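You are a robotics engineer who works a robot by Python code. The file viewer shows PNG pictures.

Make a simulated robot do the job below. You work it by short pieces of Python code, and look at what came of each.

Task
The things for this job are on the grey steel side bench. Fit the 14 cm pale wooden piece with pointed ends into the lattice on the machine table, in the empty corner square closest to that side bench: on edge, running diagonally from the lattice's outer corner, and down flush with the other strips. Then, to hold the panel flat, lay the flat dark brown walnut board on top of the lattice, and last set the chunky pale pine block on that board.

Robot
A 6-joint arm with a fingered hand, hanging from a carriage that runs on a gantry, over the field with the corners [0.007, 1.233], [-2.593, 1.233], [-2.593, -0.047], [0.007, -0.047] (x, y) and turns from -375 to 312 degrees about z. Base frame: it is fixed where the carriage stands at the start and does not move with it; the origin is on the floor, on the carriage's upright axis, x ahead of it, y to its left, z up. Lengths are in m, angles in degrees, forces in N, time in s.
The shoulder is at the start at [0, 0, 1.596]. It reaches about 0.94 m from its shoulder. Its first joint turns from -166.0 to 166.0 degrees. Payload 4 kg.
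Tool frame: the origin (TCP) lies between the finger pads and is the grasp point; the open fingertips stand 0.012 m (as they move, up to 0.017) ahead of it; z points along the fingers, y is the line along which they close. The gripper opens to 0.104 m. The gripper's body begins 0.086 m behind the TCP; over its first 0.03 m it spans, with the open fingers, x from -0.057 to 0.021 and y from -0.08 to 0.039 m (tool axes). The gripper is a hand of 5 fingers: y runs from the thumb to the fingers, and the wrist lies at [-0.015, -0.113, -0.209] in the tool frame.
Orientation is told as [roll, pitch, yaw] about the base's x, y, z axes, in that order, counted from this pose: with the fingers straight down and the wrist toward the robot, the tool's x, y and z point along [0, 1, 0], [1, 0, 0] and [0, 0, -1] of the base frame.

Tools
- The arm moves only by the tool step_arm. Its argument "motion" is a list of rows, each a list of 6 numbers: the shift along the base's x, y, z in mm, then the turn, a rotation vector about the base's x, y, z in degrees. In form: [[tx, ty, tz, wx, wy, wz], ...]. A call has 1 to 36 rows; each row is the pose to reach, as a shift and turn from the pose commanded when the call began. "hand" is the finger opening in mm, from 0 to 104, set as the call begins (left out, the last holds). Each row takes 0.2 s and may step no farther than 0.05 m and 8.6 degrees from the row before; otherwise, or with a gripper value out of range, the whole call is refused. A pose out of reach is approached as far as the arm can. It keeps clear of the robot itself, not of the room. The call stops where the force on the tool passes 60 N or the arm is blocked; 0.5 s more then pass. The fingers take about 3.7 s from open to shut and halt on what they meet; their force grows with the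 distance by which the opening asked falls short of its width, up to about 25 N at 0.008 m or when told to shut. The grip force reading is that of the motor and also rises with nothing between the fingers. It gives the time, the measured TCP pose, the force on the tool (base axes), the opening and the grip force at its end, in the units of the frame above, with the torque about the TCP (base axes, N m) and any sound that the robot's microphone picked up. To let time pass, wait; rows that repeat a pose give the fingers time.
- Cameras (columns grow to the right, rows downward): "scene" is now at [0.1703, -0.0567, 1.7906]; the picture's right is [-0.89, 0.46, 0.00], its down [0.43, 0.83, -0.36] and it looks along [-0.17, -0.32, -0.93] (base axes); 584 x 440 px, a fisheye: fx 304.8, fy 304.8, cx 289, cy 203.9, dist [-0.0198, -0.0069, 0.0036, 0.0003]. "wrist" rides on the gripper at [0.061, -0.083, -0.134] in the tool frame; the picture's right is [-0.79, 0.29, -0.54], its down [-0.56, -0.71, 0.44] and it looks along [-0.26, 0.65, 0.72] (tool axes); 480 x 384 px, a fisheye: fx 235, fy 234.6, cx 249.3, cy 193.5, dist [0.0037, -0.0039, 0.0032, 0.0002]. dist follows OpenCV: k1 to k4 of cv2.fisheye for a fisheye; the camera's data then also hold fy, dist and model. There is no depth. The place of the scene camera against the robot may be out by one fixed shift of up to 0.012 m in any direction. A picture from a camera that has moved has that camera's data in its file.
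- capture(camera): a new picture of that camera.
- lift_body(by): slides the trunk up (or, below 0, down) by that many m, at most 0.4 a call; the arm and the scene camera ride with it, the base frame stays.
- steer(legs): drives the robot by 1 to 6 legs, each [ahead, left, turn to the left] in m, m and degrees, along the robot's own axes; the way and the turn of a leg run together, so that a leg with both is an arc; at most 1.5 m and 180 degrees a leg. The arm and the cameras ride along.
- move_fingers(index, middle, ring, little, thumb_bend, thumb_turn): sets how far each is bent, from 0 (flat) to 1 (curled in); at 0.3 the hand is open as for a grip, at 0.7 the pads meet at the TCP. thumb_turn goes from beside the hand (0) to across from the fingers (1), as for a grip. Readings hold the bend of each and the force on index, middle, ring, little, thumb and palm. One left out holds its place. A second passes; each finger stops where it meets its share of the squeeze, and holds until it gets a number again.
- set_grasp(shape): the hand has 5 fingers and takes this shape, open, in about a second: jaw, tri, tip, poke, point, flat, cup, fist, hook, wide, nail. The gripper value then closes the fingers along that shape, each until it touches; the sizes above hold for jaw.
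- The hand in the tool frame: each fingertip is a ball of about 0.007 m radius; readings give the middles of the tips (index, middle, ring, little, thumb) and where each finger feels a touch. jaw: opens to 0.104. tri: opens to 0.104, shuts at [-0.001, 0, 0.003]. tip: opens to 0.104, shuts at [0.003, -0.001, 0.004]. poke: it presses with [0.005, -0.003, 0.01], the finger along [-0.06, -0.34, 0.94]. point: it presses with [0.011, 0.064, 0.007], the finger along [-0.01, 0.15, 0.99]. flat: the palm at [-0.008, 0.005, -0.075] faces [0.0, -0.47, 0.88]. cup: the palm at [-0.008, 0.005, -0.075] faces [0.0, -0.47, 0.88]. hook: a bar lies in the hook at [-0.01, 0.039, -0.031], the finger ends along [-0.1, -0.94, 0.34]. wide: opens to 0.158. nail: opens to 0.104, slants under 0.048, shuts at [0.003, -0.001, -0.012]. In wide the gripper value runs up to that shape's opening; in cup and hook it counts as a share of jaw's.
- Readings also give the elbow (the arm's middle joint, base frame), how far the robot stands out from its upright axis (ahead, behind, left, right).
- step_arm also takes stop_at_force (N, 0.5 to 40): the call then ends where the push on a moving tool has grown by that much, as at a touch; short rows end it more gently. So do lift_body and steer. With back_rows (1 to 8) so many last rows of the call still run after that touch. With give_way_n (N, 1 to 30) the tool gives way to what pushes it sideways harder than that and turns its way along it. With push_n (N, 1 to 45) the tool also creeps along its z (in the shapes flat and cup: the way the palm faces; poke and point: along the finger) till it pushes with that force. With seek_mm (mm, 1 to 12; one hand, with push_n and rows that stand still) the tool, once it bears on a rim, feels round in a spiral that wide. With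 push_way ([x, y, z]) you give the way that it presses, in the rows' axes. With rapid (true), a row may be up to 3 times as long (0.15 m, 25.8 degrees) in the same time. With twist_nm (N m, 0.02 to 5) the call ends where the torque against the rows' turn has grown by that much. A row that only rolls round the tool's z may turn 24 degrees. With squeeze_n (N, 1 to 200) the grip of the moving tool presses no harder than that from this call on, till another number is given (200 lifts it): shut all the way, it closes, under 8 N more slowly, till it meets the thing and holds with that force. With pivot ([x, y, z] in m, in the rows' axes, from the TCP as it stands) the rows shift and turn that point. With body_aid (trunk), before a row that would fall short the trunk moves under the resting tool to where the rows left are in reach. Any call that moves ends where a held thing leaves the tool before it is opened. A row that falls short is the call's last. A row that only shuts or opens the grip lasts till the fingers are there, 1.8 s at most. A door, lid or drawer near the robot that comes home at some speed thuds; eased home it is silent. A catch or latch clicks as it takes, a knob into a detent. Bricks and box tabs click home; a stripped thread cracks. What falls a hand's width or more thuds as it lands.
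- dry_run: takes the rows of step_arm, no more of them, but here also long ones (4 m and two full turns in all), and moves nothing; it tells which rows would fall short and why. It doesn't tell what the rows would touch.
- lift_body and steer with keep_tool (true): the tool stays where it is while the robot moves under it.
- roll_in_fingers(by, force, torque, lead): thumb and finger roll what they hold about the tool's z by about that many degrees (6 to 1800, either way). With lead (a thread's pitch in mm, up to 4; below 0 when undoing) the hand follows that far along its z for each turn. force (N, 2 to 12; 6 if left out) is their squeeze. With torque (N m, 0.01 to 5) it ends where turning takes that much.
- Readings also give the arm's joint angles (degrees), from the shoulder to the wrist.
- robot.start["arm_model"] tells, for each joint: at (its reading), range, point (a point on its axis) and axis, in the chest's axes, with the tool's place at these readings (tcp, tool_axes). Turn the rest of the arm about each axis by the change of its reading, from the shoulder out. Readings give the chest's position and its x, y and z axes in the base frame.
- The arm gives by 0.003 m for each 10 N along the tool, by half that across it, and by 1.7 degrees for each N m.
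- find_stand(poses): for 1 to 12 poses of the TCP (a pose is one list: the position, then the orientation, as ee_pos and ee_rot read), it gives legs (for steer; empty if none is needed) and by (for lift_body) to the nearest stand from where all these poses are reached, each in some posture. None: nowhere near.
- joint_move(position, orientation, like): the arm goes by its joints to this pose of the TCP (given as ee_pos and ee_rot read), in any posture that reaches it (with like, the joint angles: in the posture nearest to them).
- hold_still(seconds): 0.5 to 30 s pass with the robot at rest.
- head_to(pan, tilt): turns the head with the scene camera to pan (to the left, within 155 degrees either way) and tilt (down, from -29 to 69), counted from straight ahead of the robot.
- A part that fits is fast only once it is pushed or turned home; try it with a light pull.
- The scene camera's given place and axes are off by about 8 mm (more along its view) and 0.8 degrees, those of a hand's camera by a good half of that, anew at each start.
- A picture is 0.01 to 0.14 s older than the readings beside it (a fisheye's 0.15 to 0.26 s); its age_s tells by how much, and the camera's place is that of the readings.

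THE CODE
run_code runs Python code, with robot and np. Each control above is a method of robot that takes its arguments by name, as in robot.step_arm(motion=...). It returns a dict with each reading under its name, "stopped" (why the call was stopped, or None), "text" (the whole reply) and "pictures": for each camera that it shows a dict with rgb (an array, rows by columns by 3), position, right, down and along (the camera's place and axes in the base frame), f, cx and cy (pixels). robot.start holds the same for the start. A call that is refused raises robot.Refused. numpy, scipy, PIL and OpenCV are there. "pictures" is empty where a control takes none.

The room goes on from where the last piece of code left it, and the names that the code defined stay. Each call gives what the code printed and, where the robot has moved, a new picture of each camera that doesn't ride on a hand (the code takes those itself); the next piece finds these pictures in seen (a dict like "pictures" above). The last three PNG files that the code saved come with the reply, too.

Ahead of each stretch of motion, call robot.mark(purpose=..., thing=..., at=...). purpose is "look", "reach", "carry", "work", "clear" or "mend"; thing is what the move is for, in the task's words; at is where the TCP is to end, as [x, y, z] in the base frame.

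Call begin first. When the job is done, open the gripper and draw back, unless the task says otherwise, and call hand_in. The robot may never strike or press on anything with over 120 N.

Request:
begin()

```text
The code runs in /workdir/runs/start0.
t: 0.0
ee_pos: [-0.1347, -0.4599, 0.9806]
ee_rot: [0.0, 0.0, 0.0]
force: [0.1, 0.2, -0.2]
wrist_torque: [0.01, 0.0, 0.04]
width: 0.1036
grip_force: 0.1
shape: jaw
bend: [0.3, 0.3, 0.3, 0.3, 0.3, 0.98]
finger forces: [0.0, 0.1, 0.1, 0.0, 0.0, 0.1]
fingertips: [[0.0112, 0.0573, 0.0025], [-0.0096, 0.059, 0.0043], [-0.0304, 0.059, 0.0002], [-0.0551, 0.0546, -0.018], [0.0, -0.0582, 0.0016]]
joint angles: [-56.2, -66.5, 0.0, 31.0, 47.7, 47.4, 88.9]
elbow: [-0.1836, -0.2746, 1.4129]
trunk travel left (down, up): [-0.547, 0.051]
robot x, y, heading: [-0.0018, -0.0025, 0.1]
stands out: [0.266, 0.343, 0.098, 0.523]
chest position: [-0.0002, -0.0, 1.5967]
chest axes: [[1.0, 0.0, 0.0], [0.0, 1.0, 0.0], [0.0, 0.0, 1.0]]
head pan, tilt: [-117.6, 68.8]
at 0 s; pictures: scene
```

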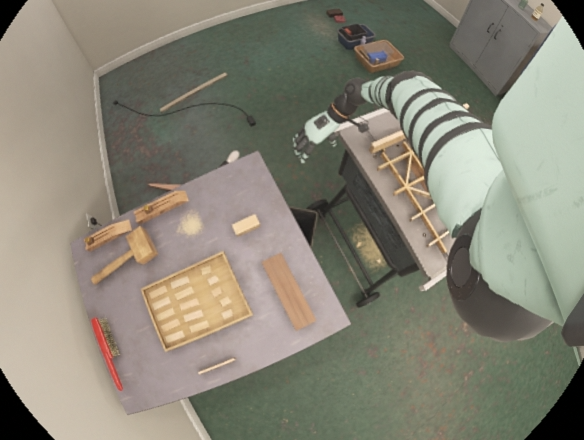

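```python
import cv2, json
from PIL import Image
s=robot.start
print({k:(v if k!='pictures' else None) for k,v in s.items() if k!='text'})
p=s['pictures']['scene']
print({k:v for k,v in p.items() if k!='rgb'})
def save(p,name,box=None,sc=2):
    im=p['rgb'] if isinstance(p,dict) else p
    if box: im=im[box[1]:box[3],box[0]:box[2]]
    im=cv2.resize(im,None,fx=sc,fy=sc,interpolation=cv2.INTER_CUBIC)
    Image.fromarray(im).save(name)
save(p,'a.png',sc=3)
w=robot.capture(camera='wrist')
print(w['text'])
w0=w['pictures']['wrist']
print({k:v for k,v in w0.items() if k!='rgb'})
save(w0,'b.png')
```

```text
{'stopped': None, 't': 0.0, 'ee_pos': [-0.1347, -0.4599, 0.9806], 'ee_rot': [0.0, 0.0, 0.0], 'force': [0.1, 0.2, -0.2], 'wrist_torque': [0.01, 0.0, 0.04], 'width': 0.1036, 'grip_force': 0.1, 'shape': 'jaw', 'bend': [0.3, 0.3, 0.3, 0.3, 0.3, 0.98], 'finger forces': [0.0, 0.1, 0.1, 0.0, 0.0, 0.1], 'fingertips': [[0.0112, 0.0573, 0.0025], [-0.0096, 0.059, 0.0043], [-0.0304, 0.059, 0.0002], [-0.0551, 0.0546, -0.018], [0.0, -0.0582, 0.0016]], 'joint angles': [-56.2, -66.5, 0.0, 31.0, 47.7, 47.4, 88.9], 'elbow': [-0.1836, -0.2746, 1.4129], 'trunk travel left (down, up)': [-0.547, 0.051], 'robot x, y, heading': [-0.0018, -0.0025, 0.1], 'stands out': [0.266, 0.343, 0.098, 0.523], 'chest position': [-0.0002, -0.0, 1.5967], 'chest axes': [[1.0, 0.0, 0.0], [0.0, 1.0, 0.0], [0.0, 0.0, 1.0]], 'head pan, tilt': [-117.6, 68.8], 'pictures': None, 'arm_model': {'at': [-56.21, -66.46, 0.0, 31.02, 47.67, 47.42, 88.95], 'range': [[-164.0, 164.0], [-66.0, 124.0], [0.0, 0.0], [2.0, 147.0], [-84.0, 84.0], [-115.0, 115.0], [-172.0, 172.0]], 'point': [[0.0, 0.0, 0.1028], [0.0, 0.0, 0.0], [-0.0575, -0.0859, -0.045], [-0.1833, -0.274, -0.1845], [-0.2796, -0.4179, -0.3631], [-0.2486, -0.4754, -0.406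], [-0.2064, -0.4754, -0.4619]], 'axis': [[0.0, 0.0, -1.0], [0.8311, -0.5561, 0.0], [0.0, 0.0, 0.0], [0.8311, -0.5561, 0.0], [-0.453, -0.6771, 0.5799], [0.7981, -0.0182, 0.6022], [0.6023, 0.0009, -0.7982]], 'slides': [False, False, False, False, False, False, False], 'tcp': [-0.135, -0.4602, -0.6151], 'tool_axes': [[-0.0007, 1.0, 0.0006], [1.0, 0.0007, 0.0007], [0.0007, 0.0006, -1.0]]}}
{'position': array([ 0.1703, -0.0567,  1.7906]), 'right': array([-0.8858,  0.464 ,  0.    ]), 'down': array([ 0.4325,  0.8256, -0.3624]), 'along': array([-0.1681, -0.321 , -0.932 ]), 'f': 304.8, 'cx': 289.0, 'cy': 203.9, 'fy': 304.8, 'dist': array([-0.0198, -0.0069,  0.0036,  0.0003]), 'model': 'fisheye', 'age_s': 0.227}
taken
{'position': array([-0.2187, -0.399 ,  1.1154]), 'right': array([ 0.288 , -0.7893,  0.5423]), 'down': array([-0.7055, -0.5578, -0.4373]), 'along': array([ 0.6476, -0.2566, -0.7174]), 'f': 235.0, 'cx': 249.3, 'cy': 193.5, 'fy': 234.6, 'dist': array([ 0.0037, -0.0039,  0.0032,  0.0002]), 'model': 'fisheye', 'age_s': 0.178}
at 0 s; pictures: a.png, b.png
```

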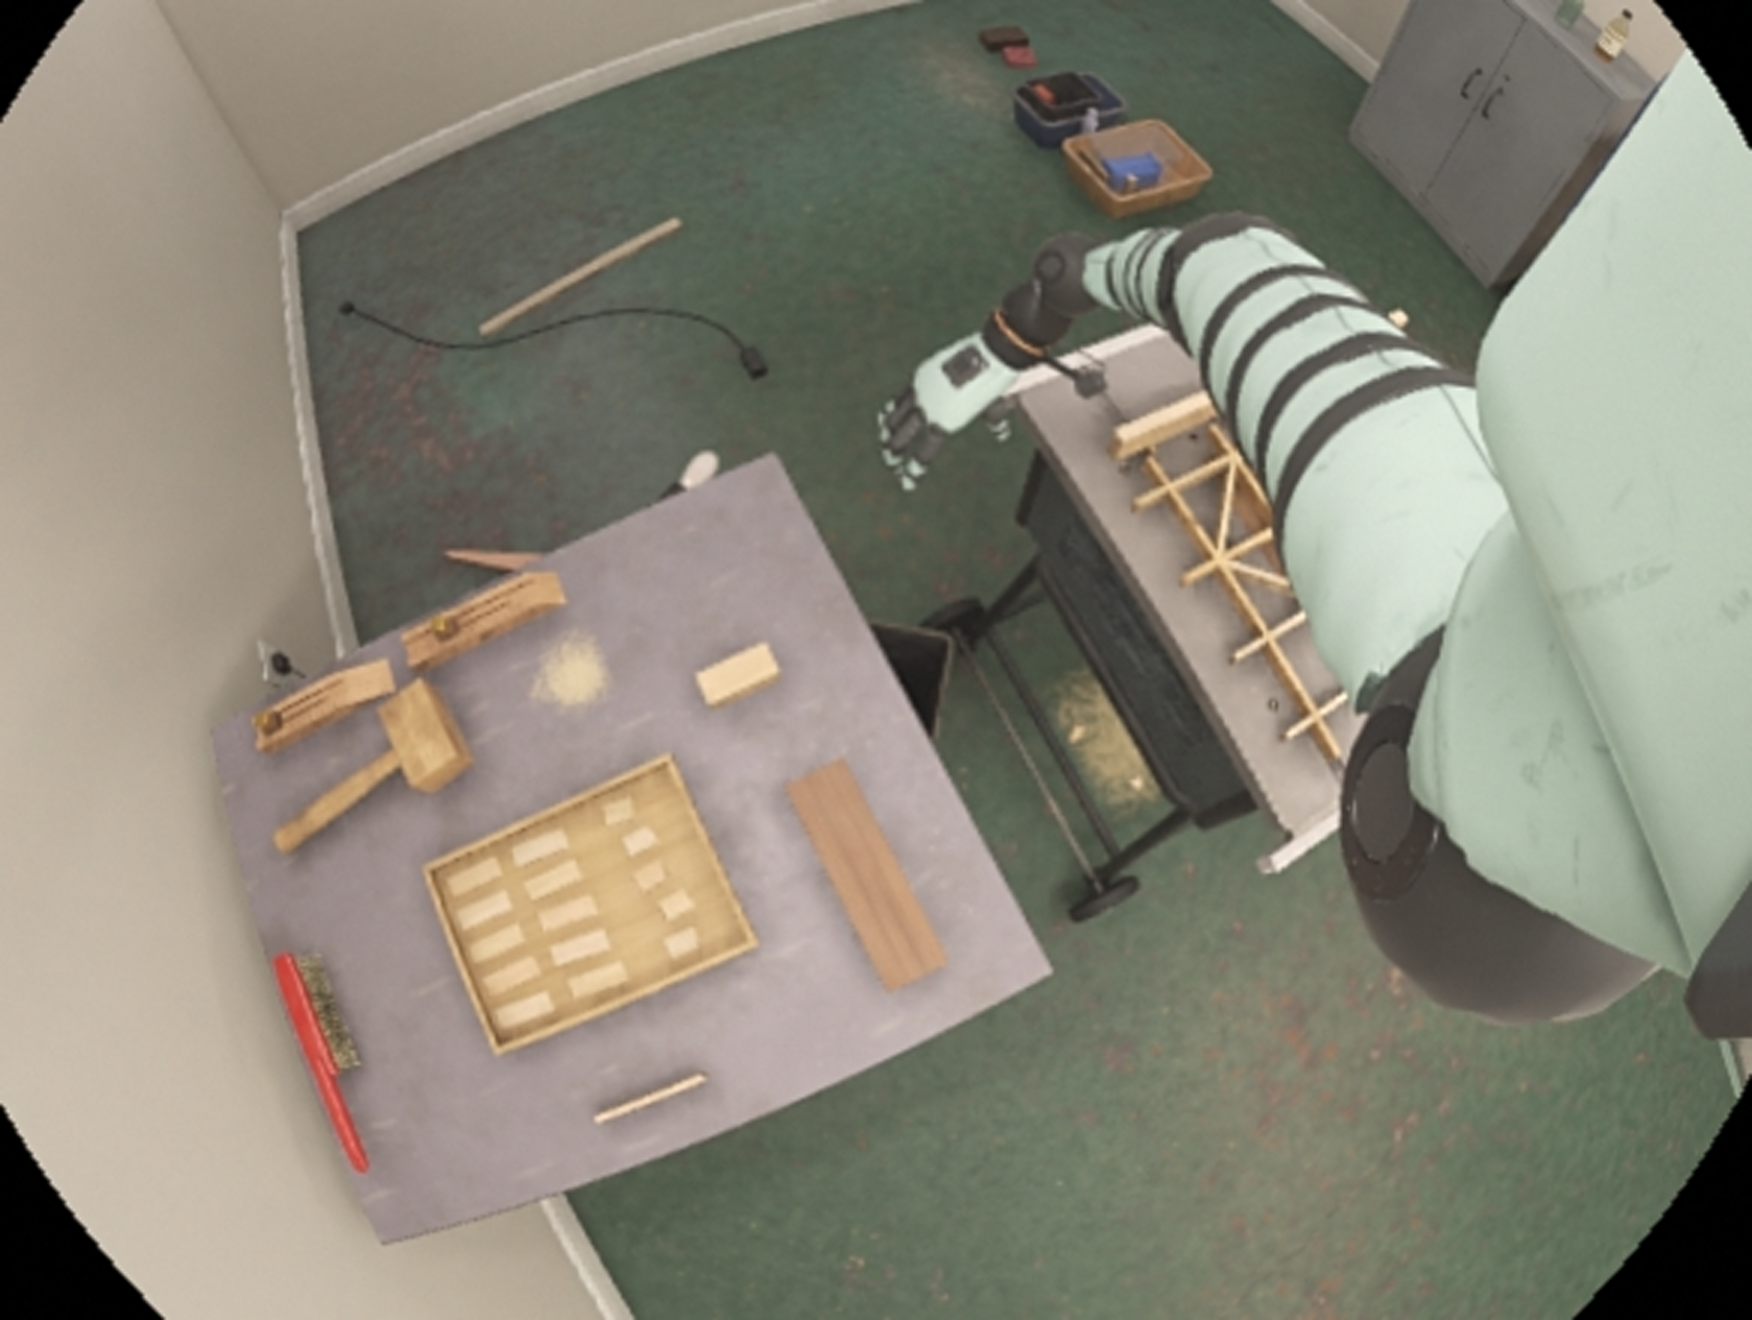

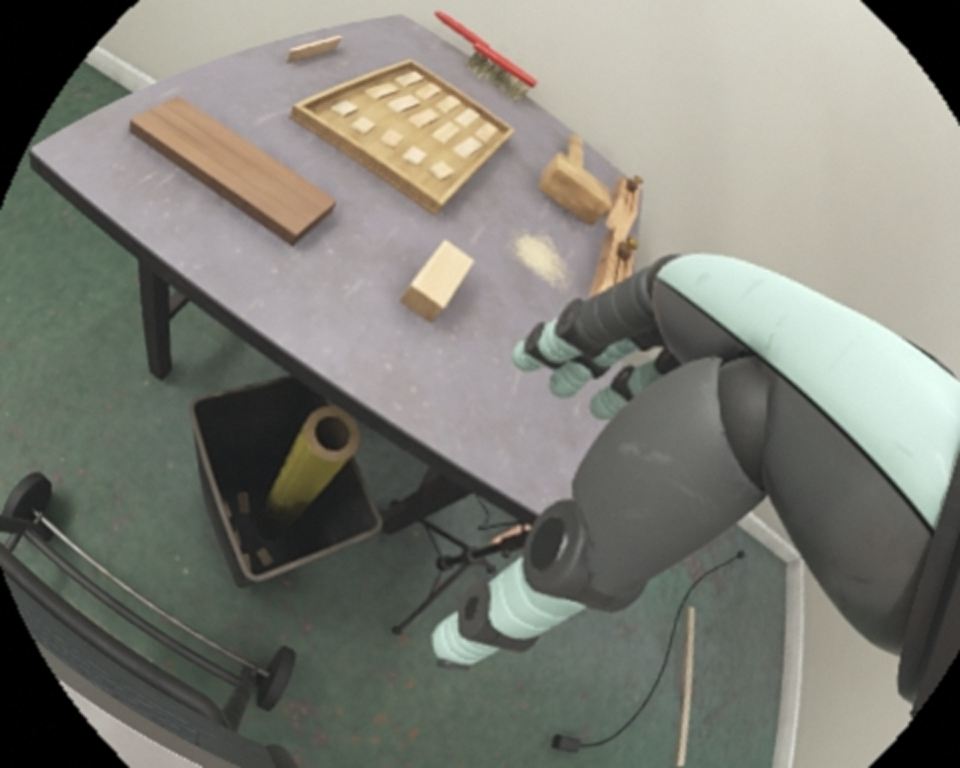

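```python
from scipy.spatial.transform import Rotation as Rot
from scipy.optimize import least_squares
np.set_printoptions(precision=4,suppress=True)
def KD(p): return np.array([[p['f'],0,p['cx']],[0,p['fy'],p['cy']],[0,0,1.]]),np.array(p['dist'],float)
def RC(p): return np.stack([p['right'],p['down'],p['along']],1)
def ray(p,uv):
    K,D=KD(p)
    x=(uv[0]-K[0,2])/K[0,0]; y=(uv[1]-K[1,2])/K[1,1]
    td=np.hypot(x,y); t=td
    for i in range(20):
        t=td/(1+D[0]*t**2+D[1]*t**4+D[2]*t**6+D[3]*t**8)
    d=np.array([np.sin(t)*x/td,np.sin(t)*y/td,np.cos(t)])
    return RC(p)@d
def proj(p,X):
    K,D=KD(p)
    X=np.asarray(X,float)
    c=(X-p['position'])@RC(p)
    r=np.hypot(c[...,0],c[...,1])+1e-12
    t=np.arctan2(r,c[...,2])
    td=t*(1+D[0]*t**2+D[1]*t**4+D[2]*t**6+D[3]*t**8)
    return np.stack([K[0,0]*td*c[...,0]/r+K[0,2],K[1,1]*td*c[...,1]/r+K[1,2]],-1)
def onz(p,uv,z):
    d=ray(p,uv); return p['position']+d*(z-p['position'][2])/d[2]
def tri(obs):
    A=np.zeros((3,3));b=np.zeros(3)
    for p,uv in obs:
        d=ray(p,uv);M=np.eye(3)-np.outer(d,d);A+=M;b+=M@p['position']
    X=np.linalg.solve(A,b)
    return X,[np.round(proj(p,X)-uv,1) for p,uv in obs]
def crop(p,name,box,sc=8,grid=10):
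    im=p['rgb'][box[1]:box[3],box[0]:box[2]]
    im=cv2.resize(im,None,fx=sc,fy=sc,interpolation=cv2.INTER_CUBIC).copy()
    for u in range((box[0]//grid+1)*grid,box[2],grid):
        x=int((u-box[0]+.5)*sc); cv2.line(im,(x,0),(x,8),(255,255,0),1); cv2.putText(im,str(u),(x-12,20),0,0.4,(255,255,0),1)
        for v in range((box[1]//grid+1)*grid,box[3],grid):
            y=int((v-box[1]+.5)*sc); cv2.circle(im,(x,y),1,(0,255,255),-1)
    for v in range((box[1]//grid+1)*grid,box[3],grid):
        y=int((v-box[1]+.5)*sc); cv2.putText(im,str(v),(0,y+4),0,0.4,(255,255,0),1)
    Image.fromarray(im).save(name)
def ortho(p,name,x0,x1,y0,y1,z,res=0.0005,grid=0.02,ret=False):
    xs=np.arange(x0,x1,res); ys=np.arange(y1,y0,-res)
    X,Y=np.meshgrid(xs,ys)
    uv=proj(p,np.stack([X,Y,np.full_like(X,z)],-1)).astype(np.float32)
    im=cv2.remap(p['rgb'],uv[...,0],uv[...,1],cv2.INTER_CUBIC)
    if ret: return im
    for gx in np.arange(np.ceil(x0/grid),x1/grid)*grid:
        u=int(round((gx-x0)/res)); cv2.putText(im,'%.2f'%gx,(u-16,12),0,0.35,(255,255,0),1)
        for gy in np.arange(np.ceil(y0/grid),y1/grid)*grid:
            v=int(round((y1-gy)/res)); cv2.circle(im,(u,v),1,(0,255,255),-1)
    for gy in np.arange(np.ceil(y0/grid),y1/grid)*grid:
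        v=int(round((y1-gy)/res)); cv2.putText(im,'%.2f'%gy,(0,v+4),0,0.35,(255,255,0),1)
    if name: Image.fromarray(im).save(name)
    return im
s0=p
def S(u,v): return np.array([(u+.5)/3-.5,(v+.5)/3-.5])
def W(u,v): return np.array([(u+.5)/2-.5,(v+.5)/2-.5])
for n,a,b in [('bench corner',(1052,971),(31,150)),('bench far',(384,1244),(402,15)),('tray1',(757,941),(294,104)),('tray2',(670,757),(437,198)),('tray3',(425,868),(514,128)),('tray4',(499,1051),(411,61)),
 ('piece a',(705,1078),(289,51)),('piece b',(596,1119),(340,37)),('board1',(946,963),(131,121)),('board2',(843,759),(294,234)),('board3',(788,787),(334,202)),('board4',(892,991),(178,98))]:
    print(n,*tri([(s0,S(*a)),(w0,W(*b))]))
crop(s0,'a.png',(180,195,360,390),6)
crop(s0,'b.png',(340,100,480,300),6)
crop(w0,'c.png',(50,0,260,170),6)
```

```text
bench corner [-0.0013  0.066   0.7552] [array([0.7, 0. ]), array([ 1. , -0.1])]
bench far [0.8973 0.0548 0.7639] [array([0.8, 0.6]), array([0.7, 0.1])]
tray1 [ 0.2716 -0.1191  0.7874] [array([0.4, 0.2]), array([0.6, 0. ])]
tray2 [ 0.2697 -0.3491  0.7909] [array([0.1, 0.1]), array([0.3, 0. ])]
tray3 [ 0.6008 -0.3552  0.7946] [array([0.2, 0.2]), array([0.3, 0. ])]
tray4 [ 0.6048 -0.124   0.7869] [array([0.3, 0.2]), array([0.3, 0. ])]
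piece a [ 0.394  -0.005   0.7844] [array([0.6, 0.4]), array([0.7, 0.1])]
piece b [ 0.53   -0.009   0.7874] [array([0.8, 0.5]), array([0.9, 0.1])]
board1 [ 0.1002 -0.0029  0.7729] [array([0.6, 0.1]), array([ 0.8, -0. ])]
board2 [ 0.0953 -0.2627  0.7774] [array([-0.3, -0.2]), array([-0.5, -0.1])]
board3 [ 0.1656 -0.2632  0.7786] [array([-0.6, -0.4]), array([-1. , -0.2])]
board4 [ 0.1688 -0.0053  0.777 ] [array([-0.3, -0.1]), array([-0.3, -0.1])]
at 0 s; pictures: a.png, b.png, c.png
```

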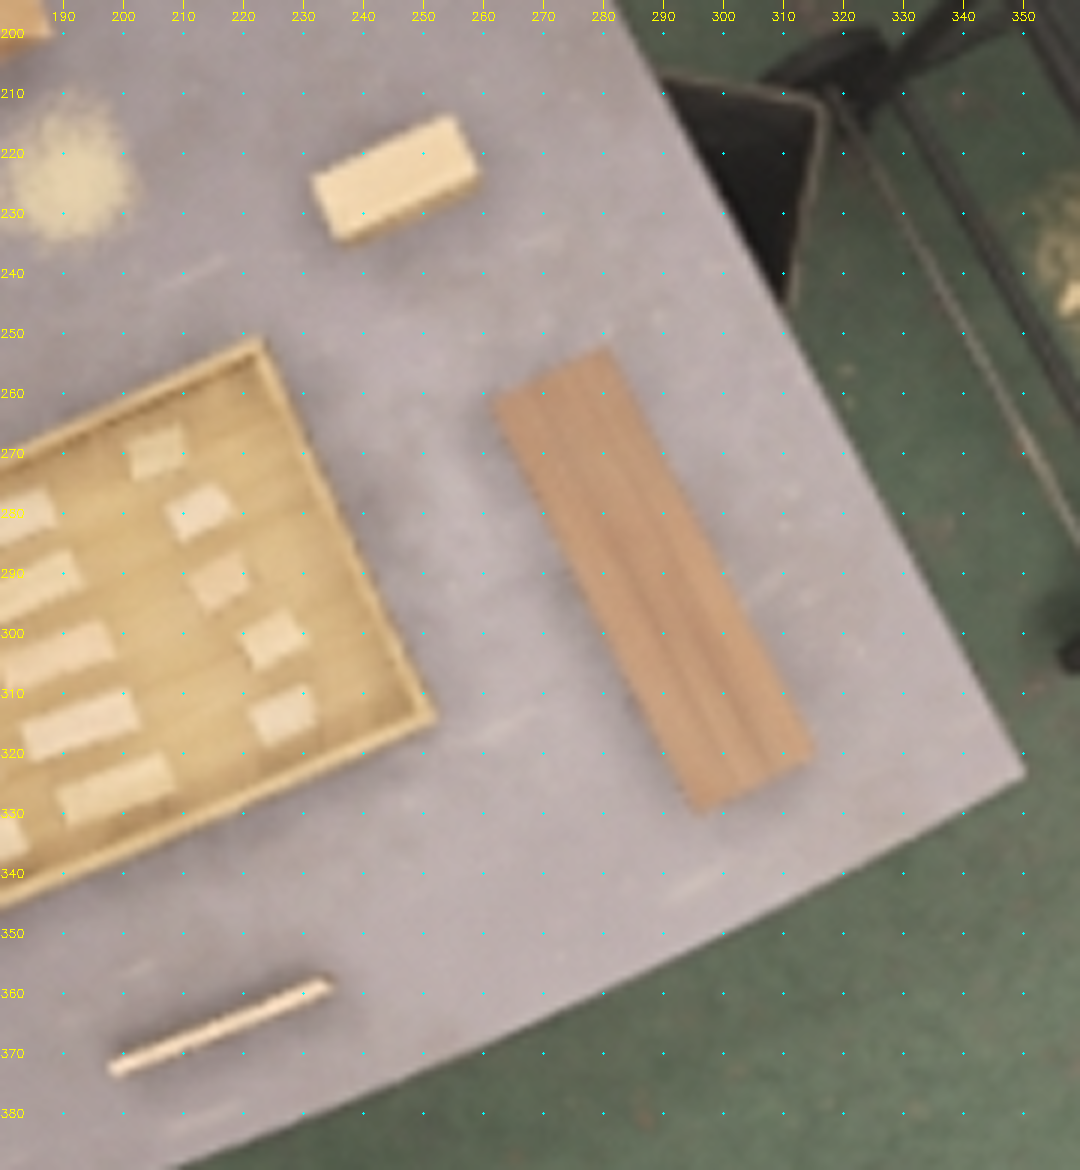

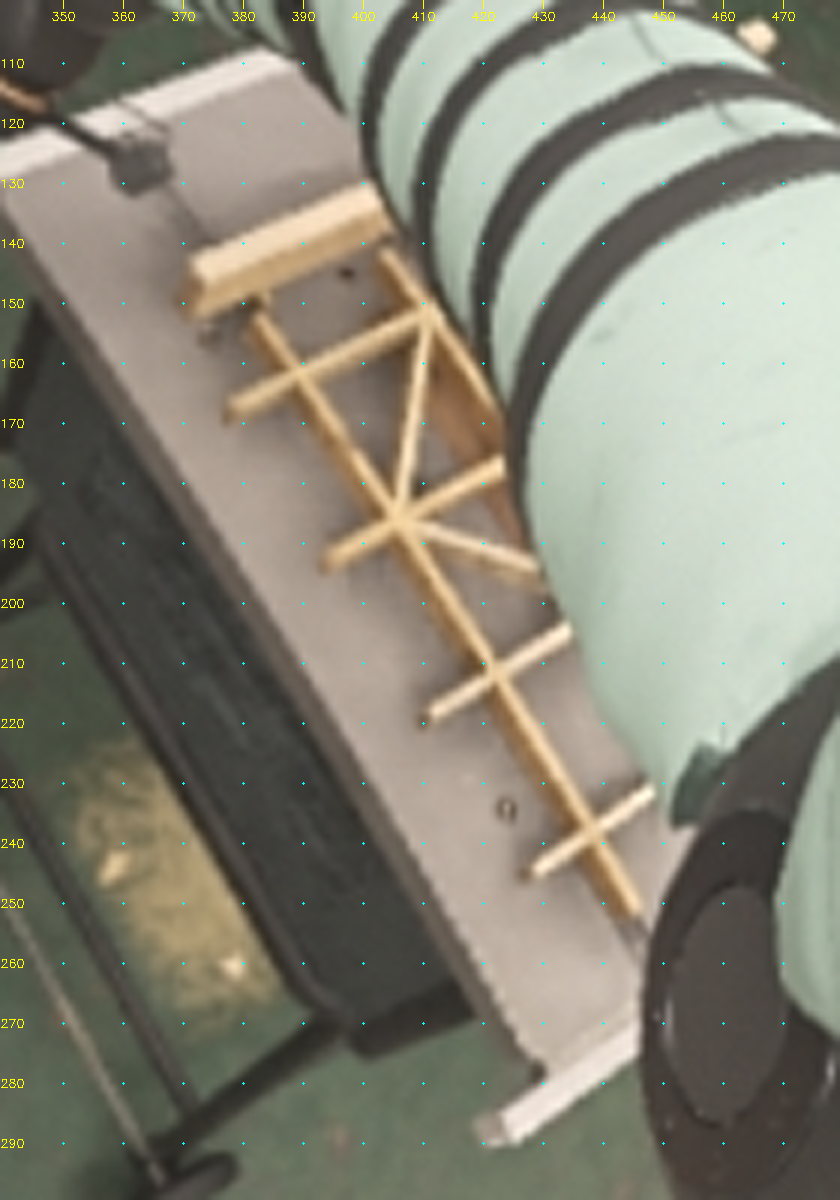

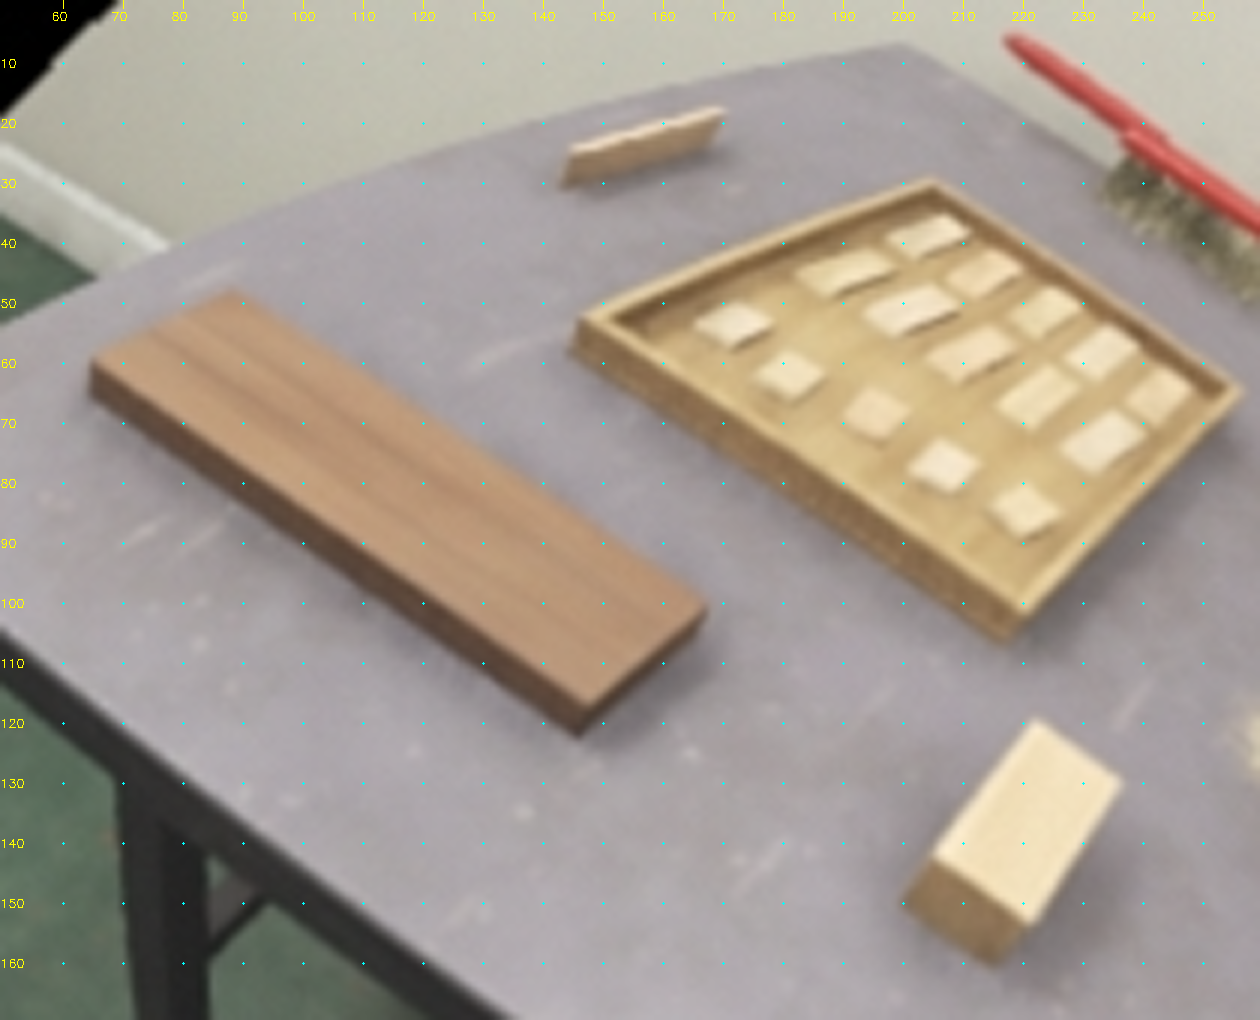

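```python
am=robot.start['arm_model']
Q0=np.array(am['at']);PT=np.array(am['point']);AX=np.array(am['axis']);RG=np.array(am['range'])
R0=np.array([[0,1,0],[1,0,0],[0,0,-1.]]).T
def Rtool(rpy): return Rot.from_euler('xyz',rpy,degrees=True).as_matrix()@R0
def fk(q,full=False):
    R=np.eye(3);t=np.zeros(3);pts=[]
    for i in range(7):
        pts.append(R@PT[i]+t)
        if i==2: continue
        Ri=Rot.from_rotvec(AX[i]/np.linalg.norm(AX[i])*np.radians(q[i]-Q0[i])).as_matrix()
        t=t+R@(PT[i]-Ri@PT[i]);R=R@Ri
    P=R@np.array(am['tcp'])+t;RR=R@np.array(am['tool_axes']).T
    return (P,RR,pts) if full else (P,RR)
IDX=[0,1,3,4,5,6]
def ik(P,rpy,chest=(0,0,1.5967),head=0,q0=None,n=12):
    Rh=Rot.from_euler('z',head,degrees=True).as_matrix()
    Pc=Rh.T@(np.array(P)-chest);Rc=Rh.T@Rtool(rpy)
    def f(x):
        q=np.zeros(7);q[IDX]=x;p,R=fk(q)
        return np.r_[(p-Pc)*5,Rot.from_matrix(R@Rc.T).as_rotvec()]
    out=[];rng=np.random.default_rng(0)
    for k in range(1 if q0 is not None else n):
        x0=np.clip(np.array(q0)[IDX],RG[IDX,0]+.01,RG[IDX,1]-.01) if q0 is not None else rng.uniform(RG[IDX,0],RG[IDX,1])
        r=least_squares(f,x0,bounds=(RG[IDX,0]-.5,RG[IDX,1]+.5),max_nfev=40)
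        if r.cost<1e-6 and not any(np.abs(r.x-o).max()<2 for o in out): out.append(r.x)
    return [np.round(o).astype(int).tolist() for o in out]
for z in (0.8,0.85,0.9,0.95):
    print(z,[onz(s0,uv,z)[:2] for uv in [(389.5,161.5),(406,186),(422.3,212),(438,238.3),(411,151)]])
import time;t0=time.time()
for cz in (1.5,1.4):
  for n,P,ys in [('piece',(0.462,-0.007,0.778),(90,-90)),('place',(-0.39,-0.2,0.87),(-45,135))]:
    for y in ys: print(cz,n,y,ik(P,(0,0,y),(0,0,cz)))
print(time.time()-t0)
```

```text
0.8 [array([-0.435 , -0.3733]), array([-0.4336, -0.2571]), array([-0.4309, -0.1402]), array([-0.4288, -0.0251]), array([-0.5509, -0.3723])]
0.85 [array([-0.4045, -0.3574]), array([-0.4031, -0.247 ]), array([-0.4006, -0.136 ]), array([-0.3986, -0.0267]), array([-0.5145, -0.3564])]
0.9 [array([-0.3739, -0.3414]), array([-0.3726, -0.2368]), array([-0.3702, -0.1318]), array([-0.3683, -0.0283]), array([-0.4781, -0.3405])]
0.95 [array([-0.3434, -0.3254]), array([-0.3421, -0.2267]), array([-0.3399, -0.1276]), array([-0.3381, -0.0299]), array([-0.4417, -0.3245])]
1.5 piece 90 []
1.5 piece -90 []
1.5 place -45 []
1.5 place 135 []
1.4 piece 90 [[23, 38, 27, -78, -56, -42]]
1.4 piece -90 []
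1.4 place -45 []
1.4 place 135 []
2.7755908966064453
at 0 s; pictures: none, as the robot has not moved
```

```python
for n,P,ys in [('piece',(0.462,-0.007,0.778),(90,-90)),('place',(-0.43,-0.08,0.89),(-45,135)),('board',(0.132,-0.134,0.775),(0,180)),('block',(0.18,-0.43,0.785),(90,-90)),('bplace',(-0.54,-0.19,0.92),(0,90,180,-90))]:
    for y in ys:
        r=robot.find_stand(poses=[list(P)+[0,0,y]])
        print(n,y,r['text'].replace('\n',' | '))
        for cz in (1.6,1.5,1.4,1.3):
            print('   ',cz,ik(P,(0,0,y),(0,0,cz),n=25))
```

```text
piece 90 legs: [[0.0, -0.0434, 0.0]] | by: -0.2
    1.6 []
    1.5 []
    1.4 [[23, 38, 27, -78, -56, -42]]
    1.3 []
piece -90 legs: [[0.0072, 0.15, 0.0]] | by: -0.2
    1.6 []
    1.5 []
    1.4 []
    1.3 []
place -45 legs: [[-0.3, 0.0, 0.0]] | by: 0.0
    1.6 []
    1.5 [[7, -54, 4, 68, 66, 98]]
    1.4 []
    1.3 []
place 135 legs: [[-0.15, 0.0, 0.0]] | by: 0.0
    1.6 [[146, 11, 58, 56, -45, 30], [-31, -65, 64, -36, -8, -102]]
    1.5 [[144, 10, 80, 81, -53, 0]]
    1.4 []
    1.3 []
board 0 legs: [] | by: -0.1
    1.6 [[-79, -40, 60, 37, -9, 69], [107, -11, 55, -51, -42, -71]]
    1.5 [[-78, -55, 91, 39, -21, 59], [113, -20, 84, -76, -55, -45]]
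    1.4 []
    1.3 []
board 180 legs: [[0.0, -0.0434, 0.0]] | by: -0.1
    1.6 [[15, 7, 36, 41, -76, 128]]
    1.5 [[42, 0, 66, -78, -114, -139]]
    1.4 []
    1.3 []
block 90 legs: [[-0.075, -0.0434, 0.0]] | by: -0.3
    1.6 []
    1.5 []
    1.4 []
    1.3 []
block -90 legs: [] | by: -0.2
    1.6 []
    1.5 [[57, 4, 68, 24, -37, 12], [-122, -66, 68, -22, -32, -141]]
    1.4 [[55, 1, 90, 36, -54, -1]]
    1.3 [[51, 7, 105, 69, -66, -34]]
bplace 0 legs: [[-0.6, -0.0434, 0.0]] | by: 0.0
    1.6 []
    1.5 []
    1.4 []
    1.3 []
bplace 90 legs: None | by: None
    1.6 []
    1.5 []
    1.4 []
    1.3 []
bplace 180 legs: [] | by: -0.2
    1.6 [[155, 20, 52, 19, -37, 9]]
    1.5 [[153, 17, 76, 29, -56, -2]]
    1.4 [[150, 21, 89, 55, -68, -28]]
    1.3 []
bplace -90 legs: [[-0.3, 0.075, 0.0]] | by: 0.0
    1.6 []
    1.5 []
    1.4 []
    1.3 []
at 0 s; pictures: scene
```

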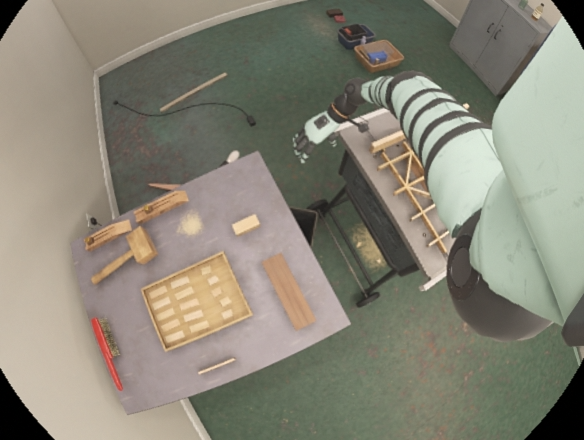

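```python
def ikh(P,rpy,chest,head=0):
    Wp=np.array(P)+Rtool(rpy)@np.array([-0.015,-0.113,-0.209])
    a=np.degrees(np.arctan2(Wp[1]-chest[1],Wp[0]-chest[0]))
    q1=(-(a-head)+180)%360-180
    return ik(P,rpy,chest,head,q0=[q1,5,0,70,0,-35,0])
for y in (0.15,0.25,0.35,0.45):
    for cz in (1.45,1.4,1.35,1.3):
        print('piece',y,cz,[ikh((0.462,-0.007,z),(0,0,-90),(0.0,y,cz)) for z in (0.778,0.83,0.9,0.98)])
for x in (-0.4,-0.55,-0.7,-0.85):
    for cz in (1.6,1.5,1.4):
        print('place',x,cz,[ikh((-0.43,-0.08,z),(0,0,-45),(x,0.3,cz)) for z in (0.87,0.92,0.98)])
```

```text
piece 0.15 1.45 [[[-4, 27, 41, 65, -49, 36]], [[-4, 25, 54, 80, -52, 18]], [], []]
piece 0.15 1.4 [[[-4, 25, 53, 79, -52, 19]], [], [], []]
piece 0.15 1.35 [[], [], [], []]
piece 0.15 1.3 [[], [], [], []]
piece 0.25 1.45 [[[10, 29, 37, 55, -44, 33]], [[9, 26, 52, 67, -50, 17]], [], []]
piece 0.25 1.4 [[[9, 26, 52, 67, -50, 18]], [[8, 27, 62, 80, -53, 2]], [], []]
piece 0.25 1.35 [[[8, 27, 61, 79, -53, 3]], [], [], []]
piece 0.25 1.3 [[], [], [], []]
piece 0.35 1.45 [[[23, 43, 9, 40, -30, 40]], [[22, 32, 43, 53, -45, 20]], [[20, 32, 57, 69, -53, 1]], []]
piece 0.35 1.4 [[[22, 32, 42, 53, -45, 21]], [[21, 31, 54, 64, -51, 7]], [[20, 34, 64, 81, -55, -13]], []]
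piece 0.35 1.35 [[[21, 31, 54, 64, -51, 7]], [[20, 33, 62, 76, -54, -7]], [], []]
piece 0.35 1.3 [[[20, 33, 61, 76, -54, -7]], [], [], []]
piece 0.45 1.45 [[], [], [[31, 41, 41, 50, -48, 11]], [[30, 42, 54, 67, -56, -9]]]
piece 0.45 1.4 [[], [[32, 41, 36, 46, -45, 16]], [[31, 41, 50, 61, -54, -2]], [[30, 46, 58, 79, -58, -22]]]
piece 0.45 1.35 [[[32, 42, 35, 46, -45, 16]], [[31, 41, 47, 57, -52, 3]], [[30, 44, 56, 72, -57, -15]], []]
piece 0.45 1.3 [[[31, 40, 47, 56, -52, 4]], [[30, 42, 54, 67, -56, -9]], [[30, 48, 59, 83, -58, -27]], []]
place -0.4 1.6 [[[122, 5, 61, -53, -43, -32]], [[123, 3, 74, -64, -49, -19]], [[125, 4, 86, -79, -53, 0]]]
place -0.4 1.5 [[[124, 4, 84, -76, -53, -4]], [], []]
place -0.4 1.4 [[], [], []]
place -0.55 1.6 [[[93, -1, 70, -34, -37, -19]], [[94, -4, 83, -40, -45, -11]], [[96, -4, 95, -52, -54, 1]]]
place -0.55 1.5 [[[96, -4, 93, -50, -52, -1]], [[98, -3, 101, -64, -58, 13]], []]
place -0.55 1.4 [[[99, 2, 108, -84, -61, 35]], [], [[72, 5, 127, 63, -108, -84]]]
place -0.7 1.6 [[[63, 5, 64, -13, -33, -7]], [[63, 2, 78, -15, -43, -5]], [[64, 0, 90, -19, -53, 0]]]
place -0.7 1.5 [[[64, 0, 89, -18, -52, -1]], [[65, 0, 98, -25, -60, 5]], [[68, 3, 106, -42, -69, 21]]]
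place -0.7 1.4 [[[68, 2, 105, -38, -68, 17]], [[72, 9, 110, -70, -73, 48]], [[50, 10, 119, 56, -93, -59]]]
place -0.85 1.6 [[[43, 25, 35, 1, -23, 1]], [[43, 18, 56, 1, -37, 1]], [[43, 15, 72, 2, -50, 0]]]
place -0.85 1.5 [[[43, 15, 70, 2, -48, 0]], [[43, 14, 80, 2, -57, 0]], [[43, 14, 90, 4, -67, -1]]]
place -0.85 1.4 [[[43, 14, 89, 3, -66, -1]], [[42, 16, 96, 6, -74, -3]], [[36, 22, 100, 45, -83, -38]]]
at 0 s; pictures: none, as the robot has not moved
```

```python
def q7(x): q=np.zeros(7);q[IDX]=x;return q
def jac(x):
    p,R=fk(q7(x));J=[]
    for i in range(6):
        y=np.array(x,float);y[i]+=0.1;p2,R2=fk(q7(y))
        J.append(np.r_[p2-p,Rot.from_matrix(R2@R.T).as_rotvec()]/np.radians(0.1))
    return np.array(J).T
def rpy_of(R): return Rot.from_matrix(R@R0.T).as_euler('xyz',degrees=True)
xa=Q0[IDX];xb=np.array(ikh((0.462,-0.007,1.05),(0,0,-90),(0,0.35,1.5967))[0],float)
print(xb)
for t in np.linspace(0,1,11):
    x=xa+(xb-xa)*t;x[2]+=65*4*t*(1-t)
    p_,R_=fk(q7(x));print(np.round(x),p_+[0,0.35,1.5967],np.round(rpy_of(R_)),round(np.linalg.det(jac(x)),4))
r=robot.dry_run(motion=[[597*t,103*t,70*t,0,0,-90*t] for t in np.linspace(0,1,15)[1:]])
print(r['text'])
```

```text
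[ 20.  32.  58.  70. -53.   0.]
[-56. -66.  31.  48.  47.  89.] [-0.135  -0.1102  0.9816] [ 0. -0.  0.] 0.0076
[-49. -57.  57.  50.  37.  80.] [0.0139 0.1016 0.9176] [ 16. -21. -11.] 0.0204
[-41. -47.  78.  52.  27.  71.] [0.1692 0.2291 0.9637] [ 32. -34. -31.] 0.0149
[-33. -37.  94.  54.  17.  62.] [0.2907 0.2724 1.0496] [ 48. -38. -54.] 0.0017
[-26. -27. 104.  57.   7.  53.] [0.3716 0.262  1.1286] [ 57. -36. -72.] -0.0102
[-18. -17. 110.  59.  -3.  44.] [0.424  0.2266 1.1804] [ 59. -32. -84.] -0.0185
[-10.  -7. 110.  61. -13.  36.] [0.4621 0.1818 1.2015] [ 55. -29. -90.] -0.0244
[ -3.   2. 105.  63. -23.  27.] [0.4923 0.1326 1.1943] [ 46. -25. -92.] -0.0289
[  5.  12.  94.  66. -33.  18.] [0.511  0.0805 1.1624] [ 33. -20. -91.] -0.0317
[ 12.  22.  79.  68. -43.   9.] [0.5063 0.0305 1.111 ] [ 17. -12. -89.] -0.0316
[ 20.  32.  58.  70. -53.   0.] [ 0.4632 -0.0047  1.051 ] [ -0.  -0. -90.] -0.027
would fall short: row 1, 2, 3, 4, 5, 6, 7, 8, 9, 10, 11, 12, 13, 14 (row 1: joint 2 at its end (1 is at the shoulder); short by 0.041 m and 6.0 degrees; another posture of the arm reaches the last pose; with body_aid the robot looks for a place from which the rows are in reach)
fingertips at the last pose, as now bent (base frame): [[0.473, -0.415, 1.048], [0.452, -0.416, 1.047], [0.431, -0.416, 1.051], [0.407, -0.412, 1.069], [0.462, -0.298, 1.049]]
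at 0 s; pictures: scene
```

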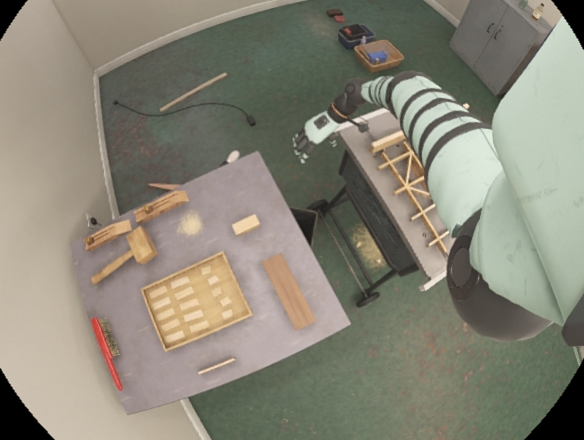

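```python
def show(r,keys=('stopped','t','ee_pos','ee_rot','force','wrist_torque','width','grip_force','finger forces','joint angles','robot x, y, heading','chest position')):
    print({k:r.get(k) for k in keys})
robot.mark(purpose='reach',thing='pale wooden piece with pointed ends',at=[0.462,-0.007,0.78])
r=robot.steer(legs=[[0,0.35,0]])
print(r['text'])
s1=robot.capture(camera='scene')['pictures']['scene']
w1=robot.capture(camera='wrist')['pictures']['wrist']
st1=r
save(s1,'a.png',sc=2);save(w1,'b.png')
```

```text
t: 2.4
ee_pos: [-0.1341, -0.1123, 0.9802]
ee_rot: [0.0, -0.1, 0.3]
force: [0.7, -0.9, -0.1]
wrist_torque: [0.0, -0.01, -0.01]
width: 0.1036
grip_force: 0.0
shape: jaw
bend: [0.3, 0.3, 0.3, 0.3, 0.3, 0.98]
finger forces: [0.0, 0.0, 0.0, 0.1, 0.1, 0.1]
fingertips: [[0.0112, 0.0573, 0.0025], [-0.0096, 0.059, 0.0043], [-0.0304, 0.059, 0.0002], [-0.0551, 0.0546, -0.018], [0.0, -0.0582, 0.0016]]
joint angles: [-56.2, -66.5, 0.0, 31.0, 47.7, 47.4, 88.9]
elbow: [-0.1836, 0.075, 1.4131]
trunk travel left (down, up): [-0.547, 0.051]
robot x, y, heading: [-0.0017, 0.3467, 0.3]
stands out: [0.266, 0.343, 0.098, 0.523]
chest position: [-0.0008, 0.3498, 1.5967]
chest axes: [[1.0, 0.0046, 0.0], [-0.0046, 1.0, 0.0], [0.0, 0.0, 1.0]]
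head pan, tilt: [-117.6, 68.8]
at 2 s; pictures: scene, a.png, b.png
```

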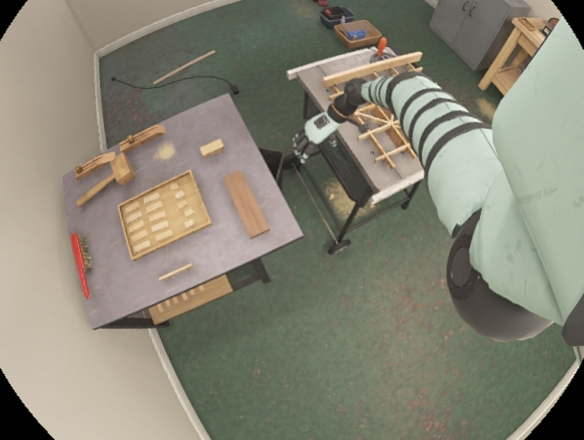

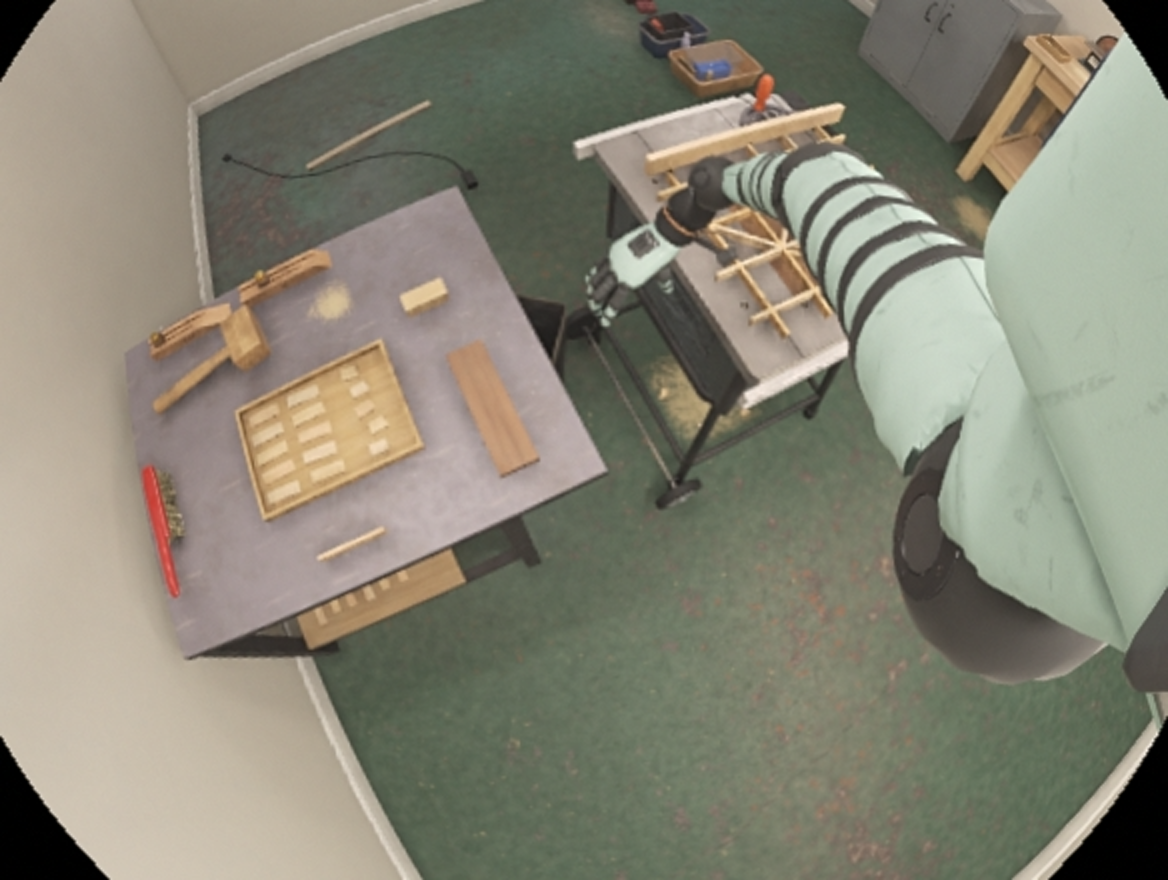

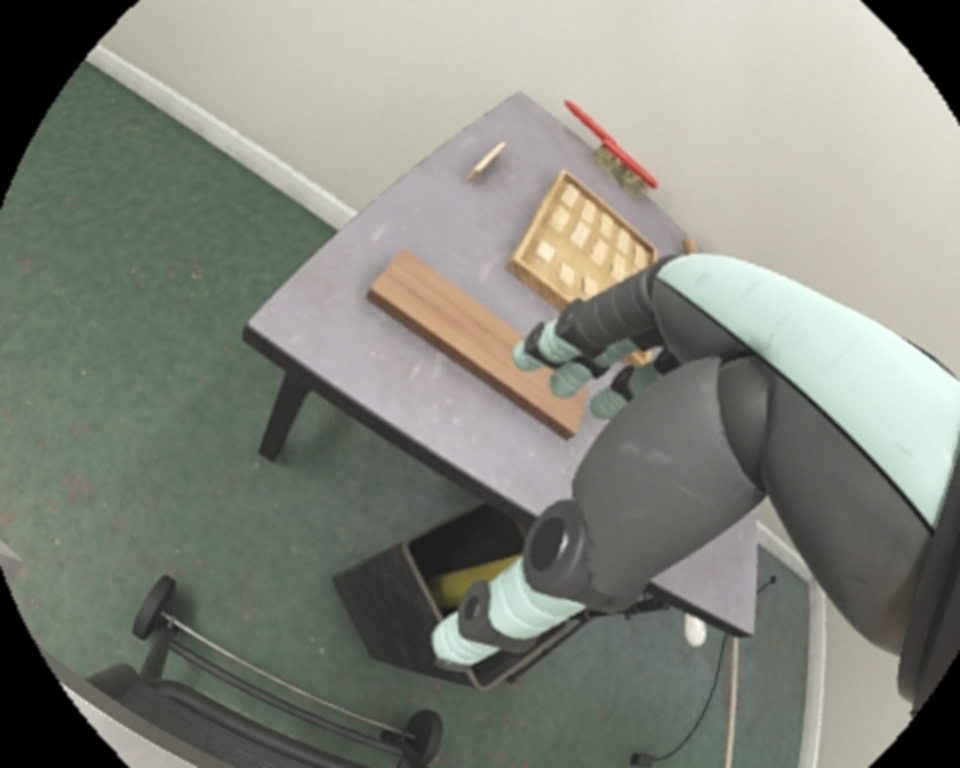

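```python
def cap(cam,n=6):
    ps=[robot.capture(camera=cam)['pictures'][cam] for i in range(n)]
    p=dict(ps[-1]);a=np.mean([q['rgb'].astype(np.float32) for q in ps],0);p['f32']=a;p['rgb']=np.clip(a+.5,0,255).astype(np.uint8)
    return p
s1=cap('scene');w1=cap('wrist')
try:
    r=robot.joint_move(position=[0.462,-0.007,1.05],orientation=[0,0,-90],like=[20,32,0,58,70,-53,0])
    print(r['text'])
except robot.Refused as e:
    print('refused',e)
```

```text
t: 7.8
ee_pos: [0.4621, -0.0061, 1.0503]
ee_rot: [0.1, -0.2, -90.3]
force: [0.0, 0.1, 0.2]
wrist_torque: [0.0, 0.01, 0.01]
width: 0.1037
grip_force: 0.2
shape: jaw
bend: [0.3, 0.3, 0.3, 0.3, 0.3, 0.98]
finger forces: [0.1, 0.0, 0.0, 0.0, 0.0, 0.0]
fingertips: [[0.0112, 0.0573, 0.0025], [-0.0096, 0.059, 0.0043], [-0.0304, 0.059, 0.0002], [-0.0551, 0.0546, -0.018], [0.0, -0.0582, 0.0016]]
joint angles: [20.4, 32.1, 0.0, 57.7, 69.8, -52.7, 0.4]
elbow: [0.2183, 0.2679, 1.2975]
trunk travel left (down, up): [-0.547, 0.051]
robot x, y, heading: [-0.0018, 0.3472, 0.3]
stands out: [0.541, 0.095, 0.094, 0.435]
chest position: [-0.0009, 0.3503, 1.5967]
chest axes: [[1.0, 0.0046, 0.0], [-0.0046, 1.0, 0.0], [0.0, 0.0, 1.0]]
head pan, tilt: [-117.6, 68.8]
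at 8 s; pictures: scene
```

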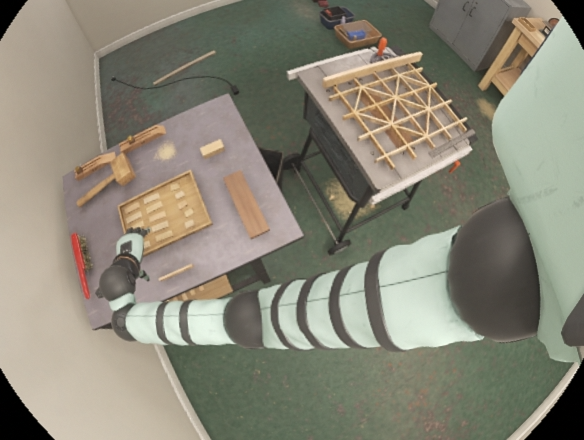

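```python
st2=r
s2=cap('scene');w2=cap('wrist')
crop(s2,'a.png',(280,30,490,210),6)
save(w2,'b.png',sc=2)
```

```text
at 8 s; pictures: a.png, b.png
```

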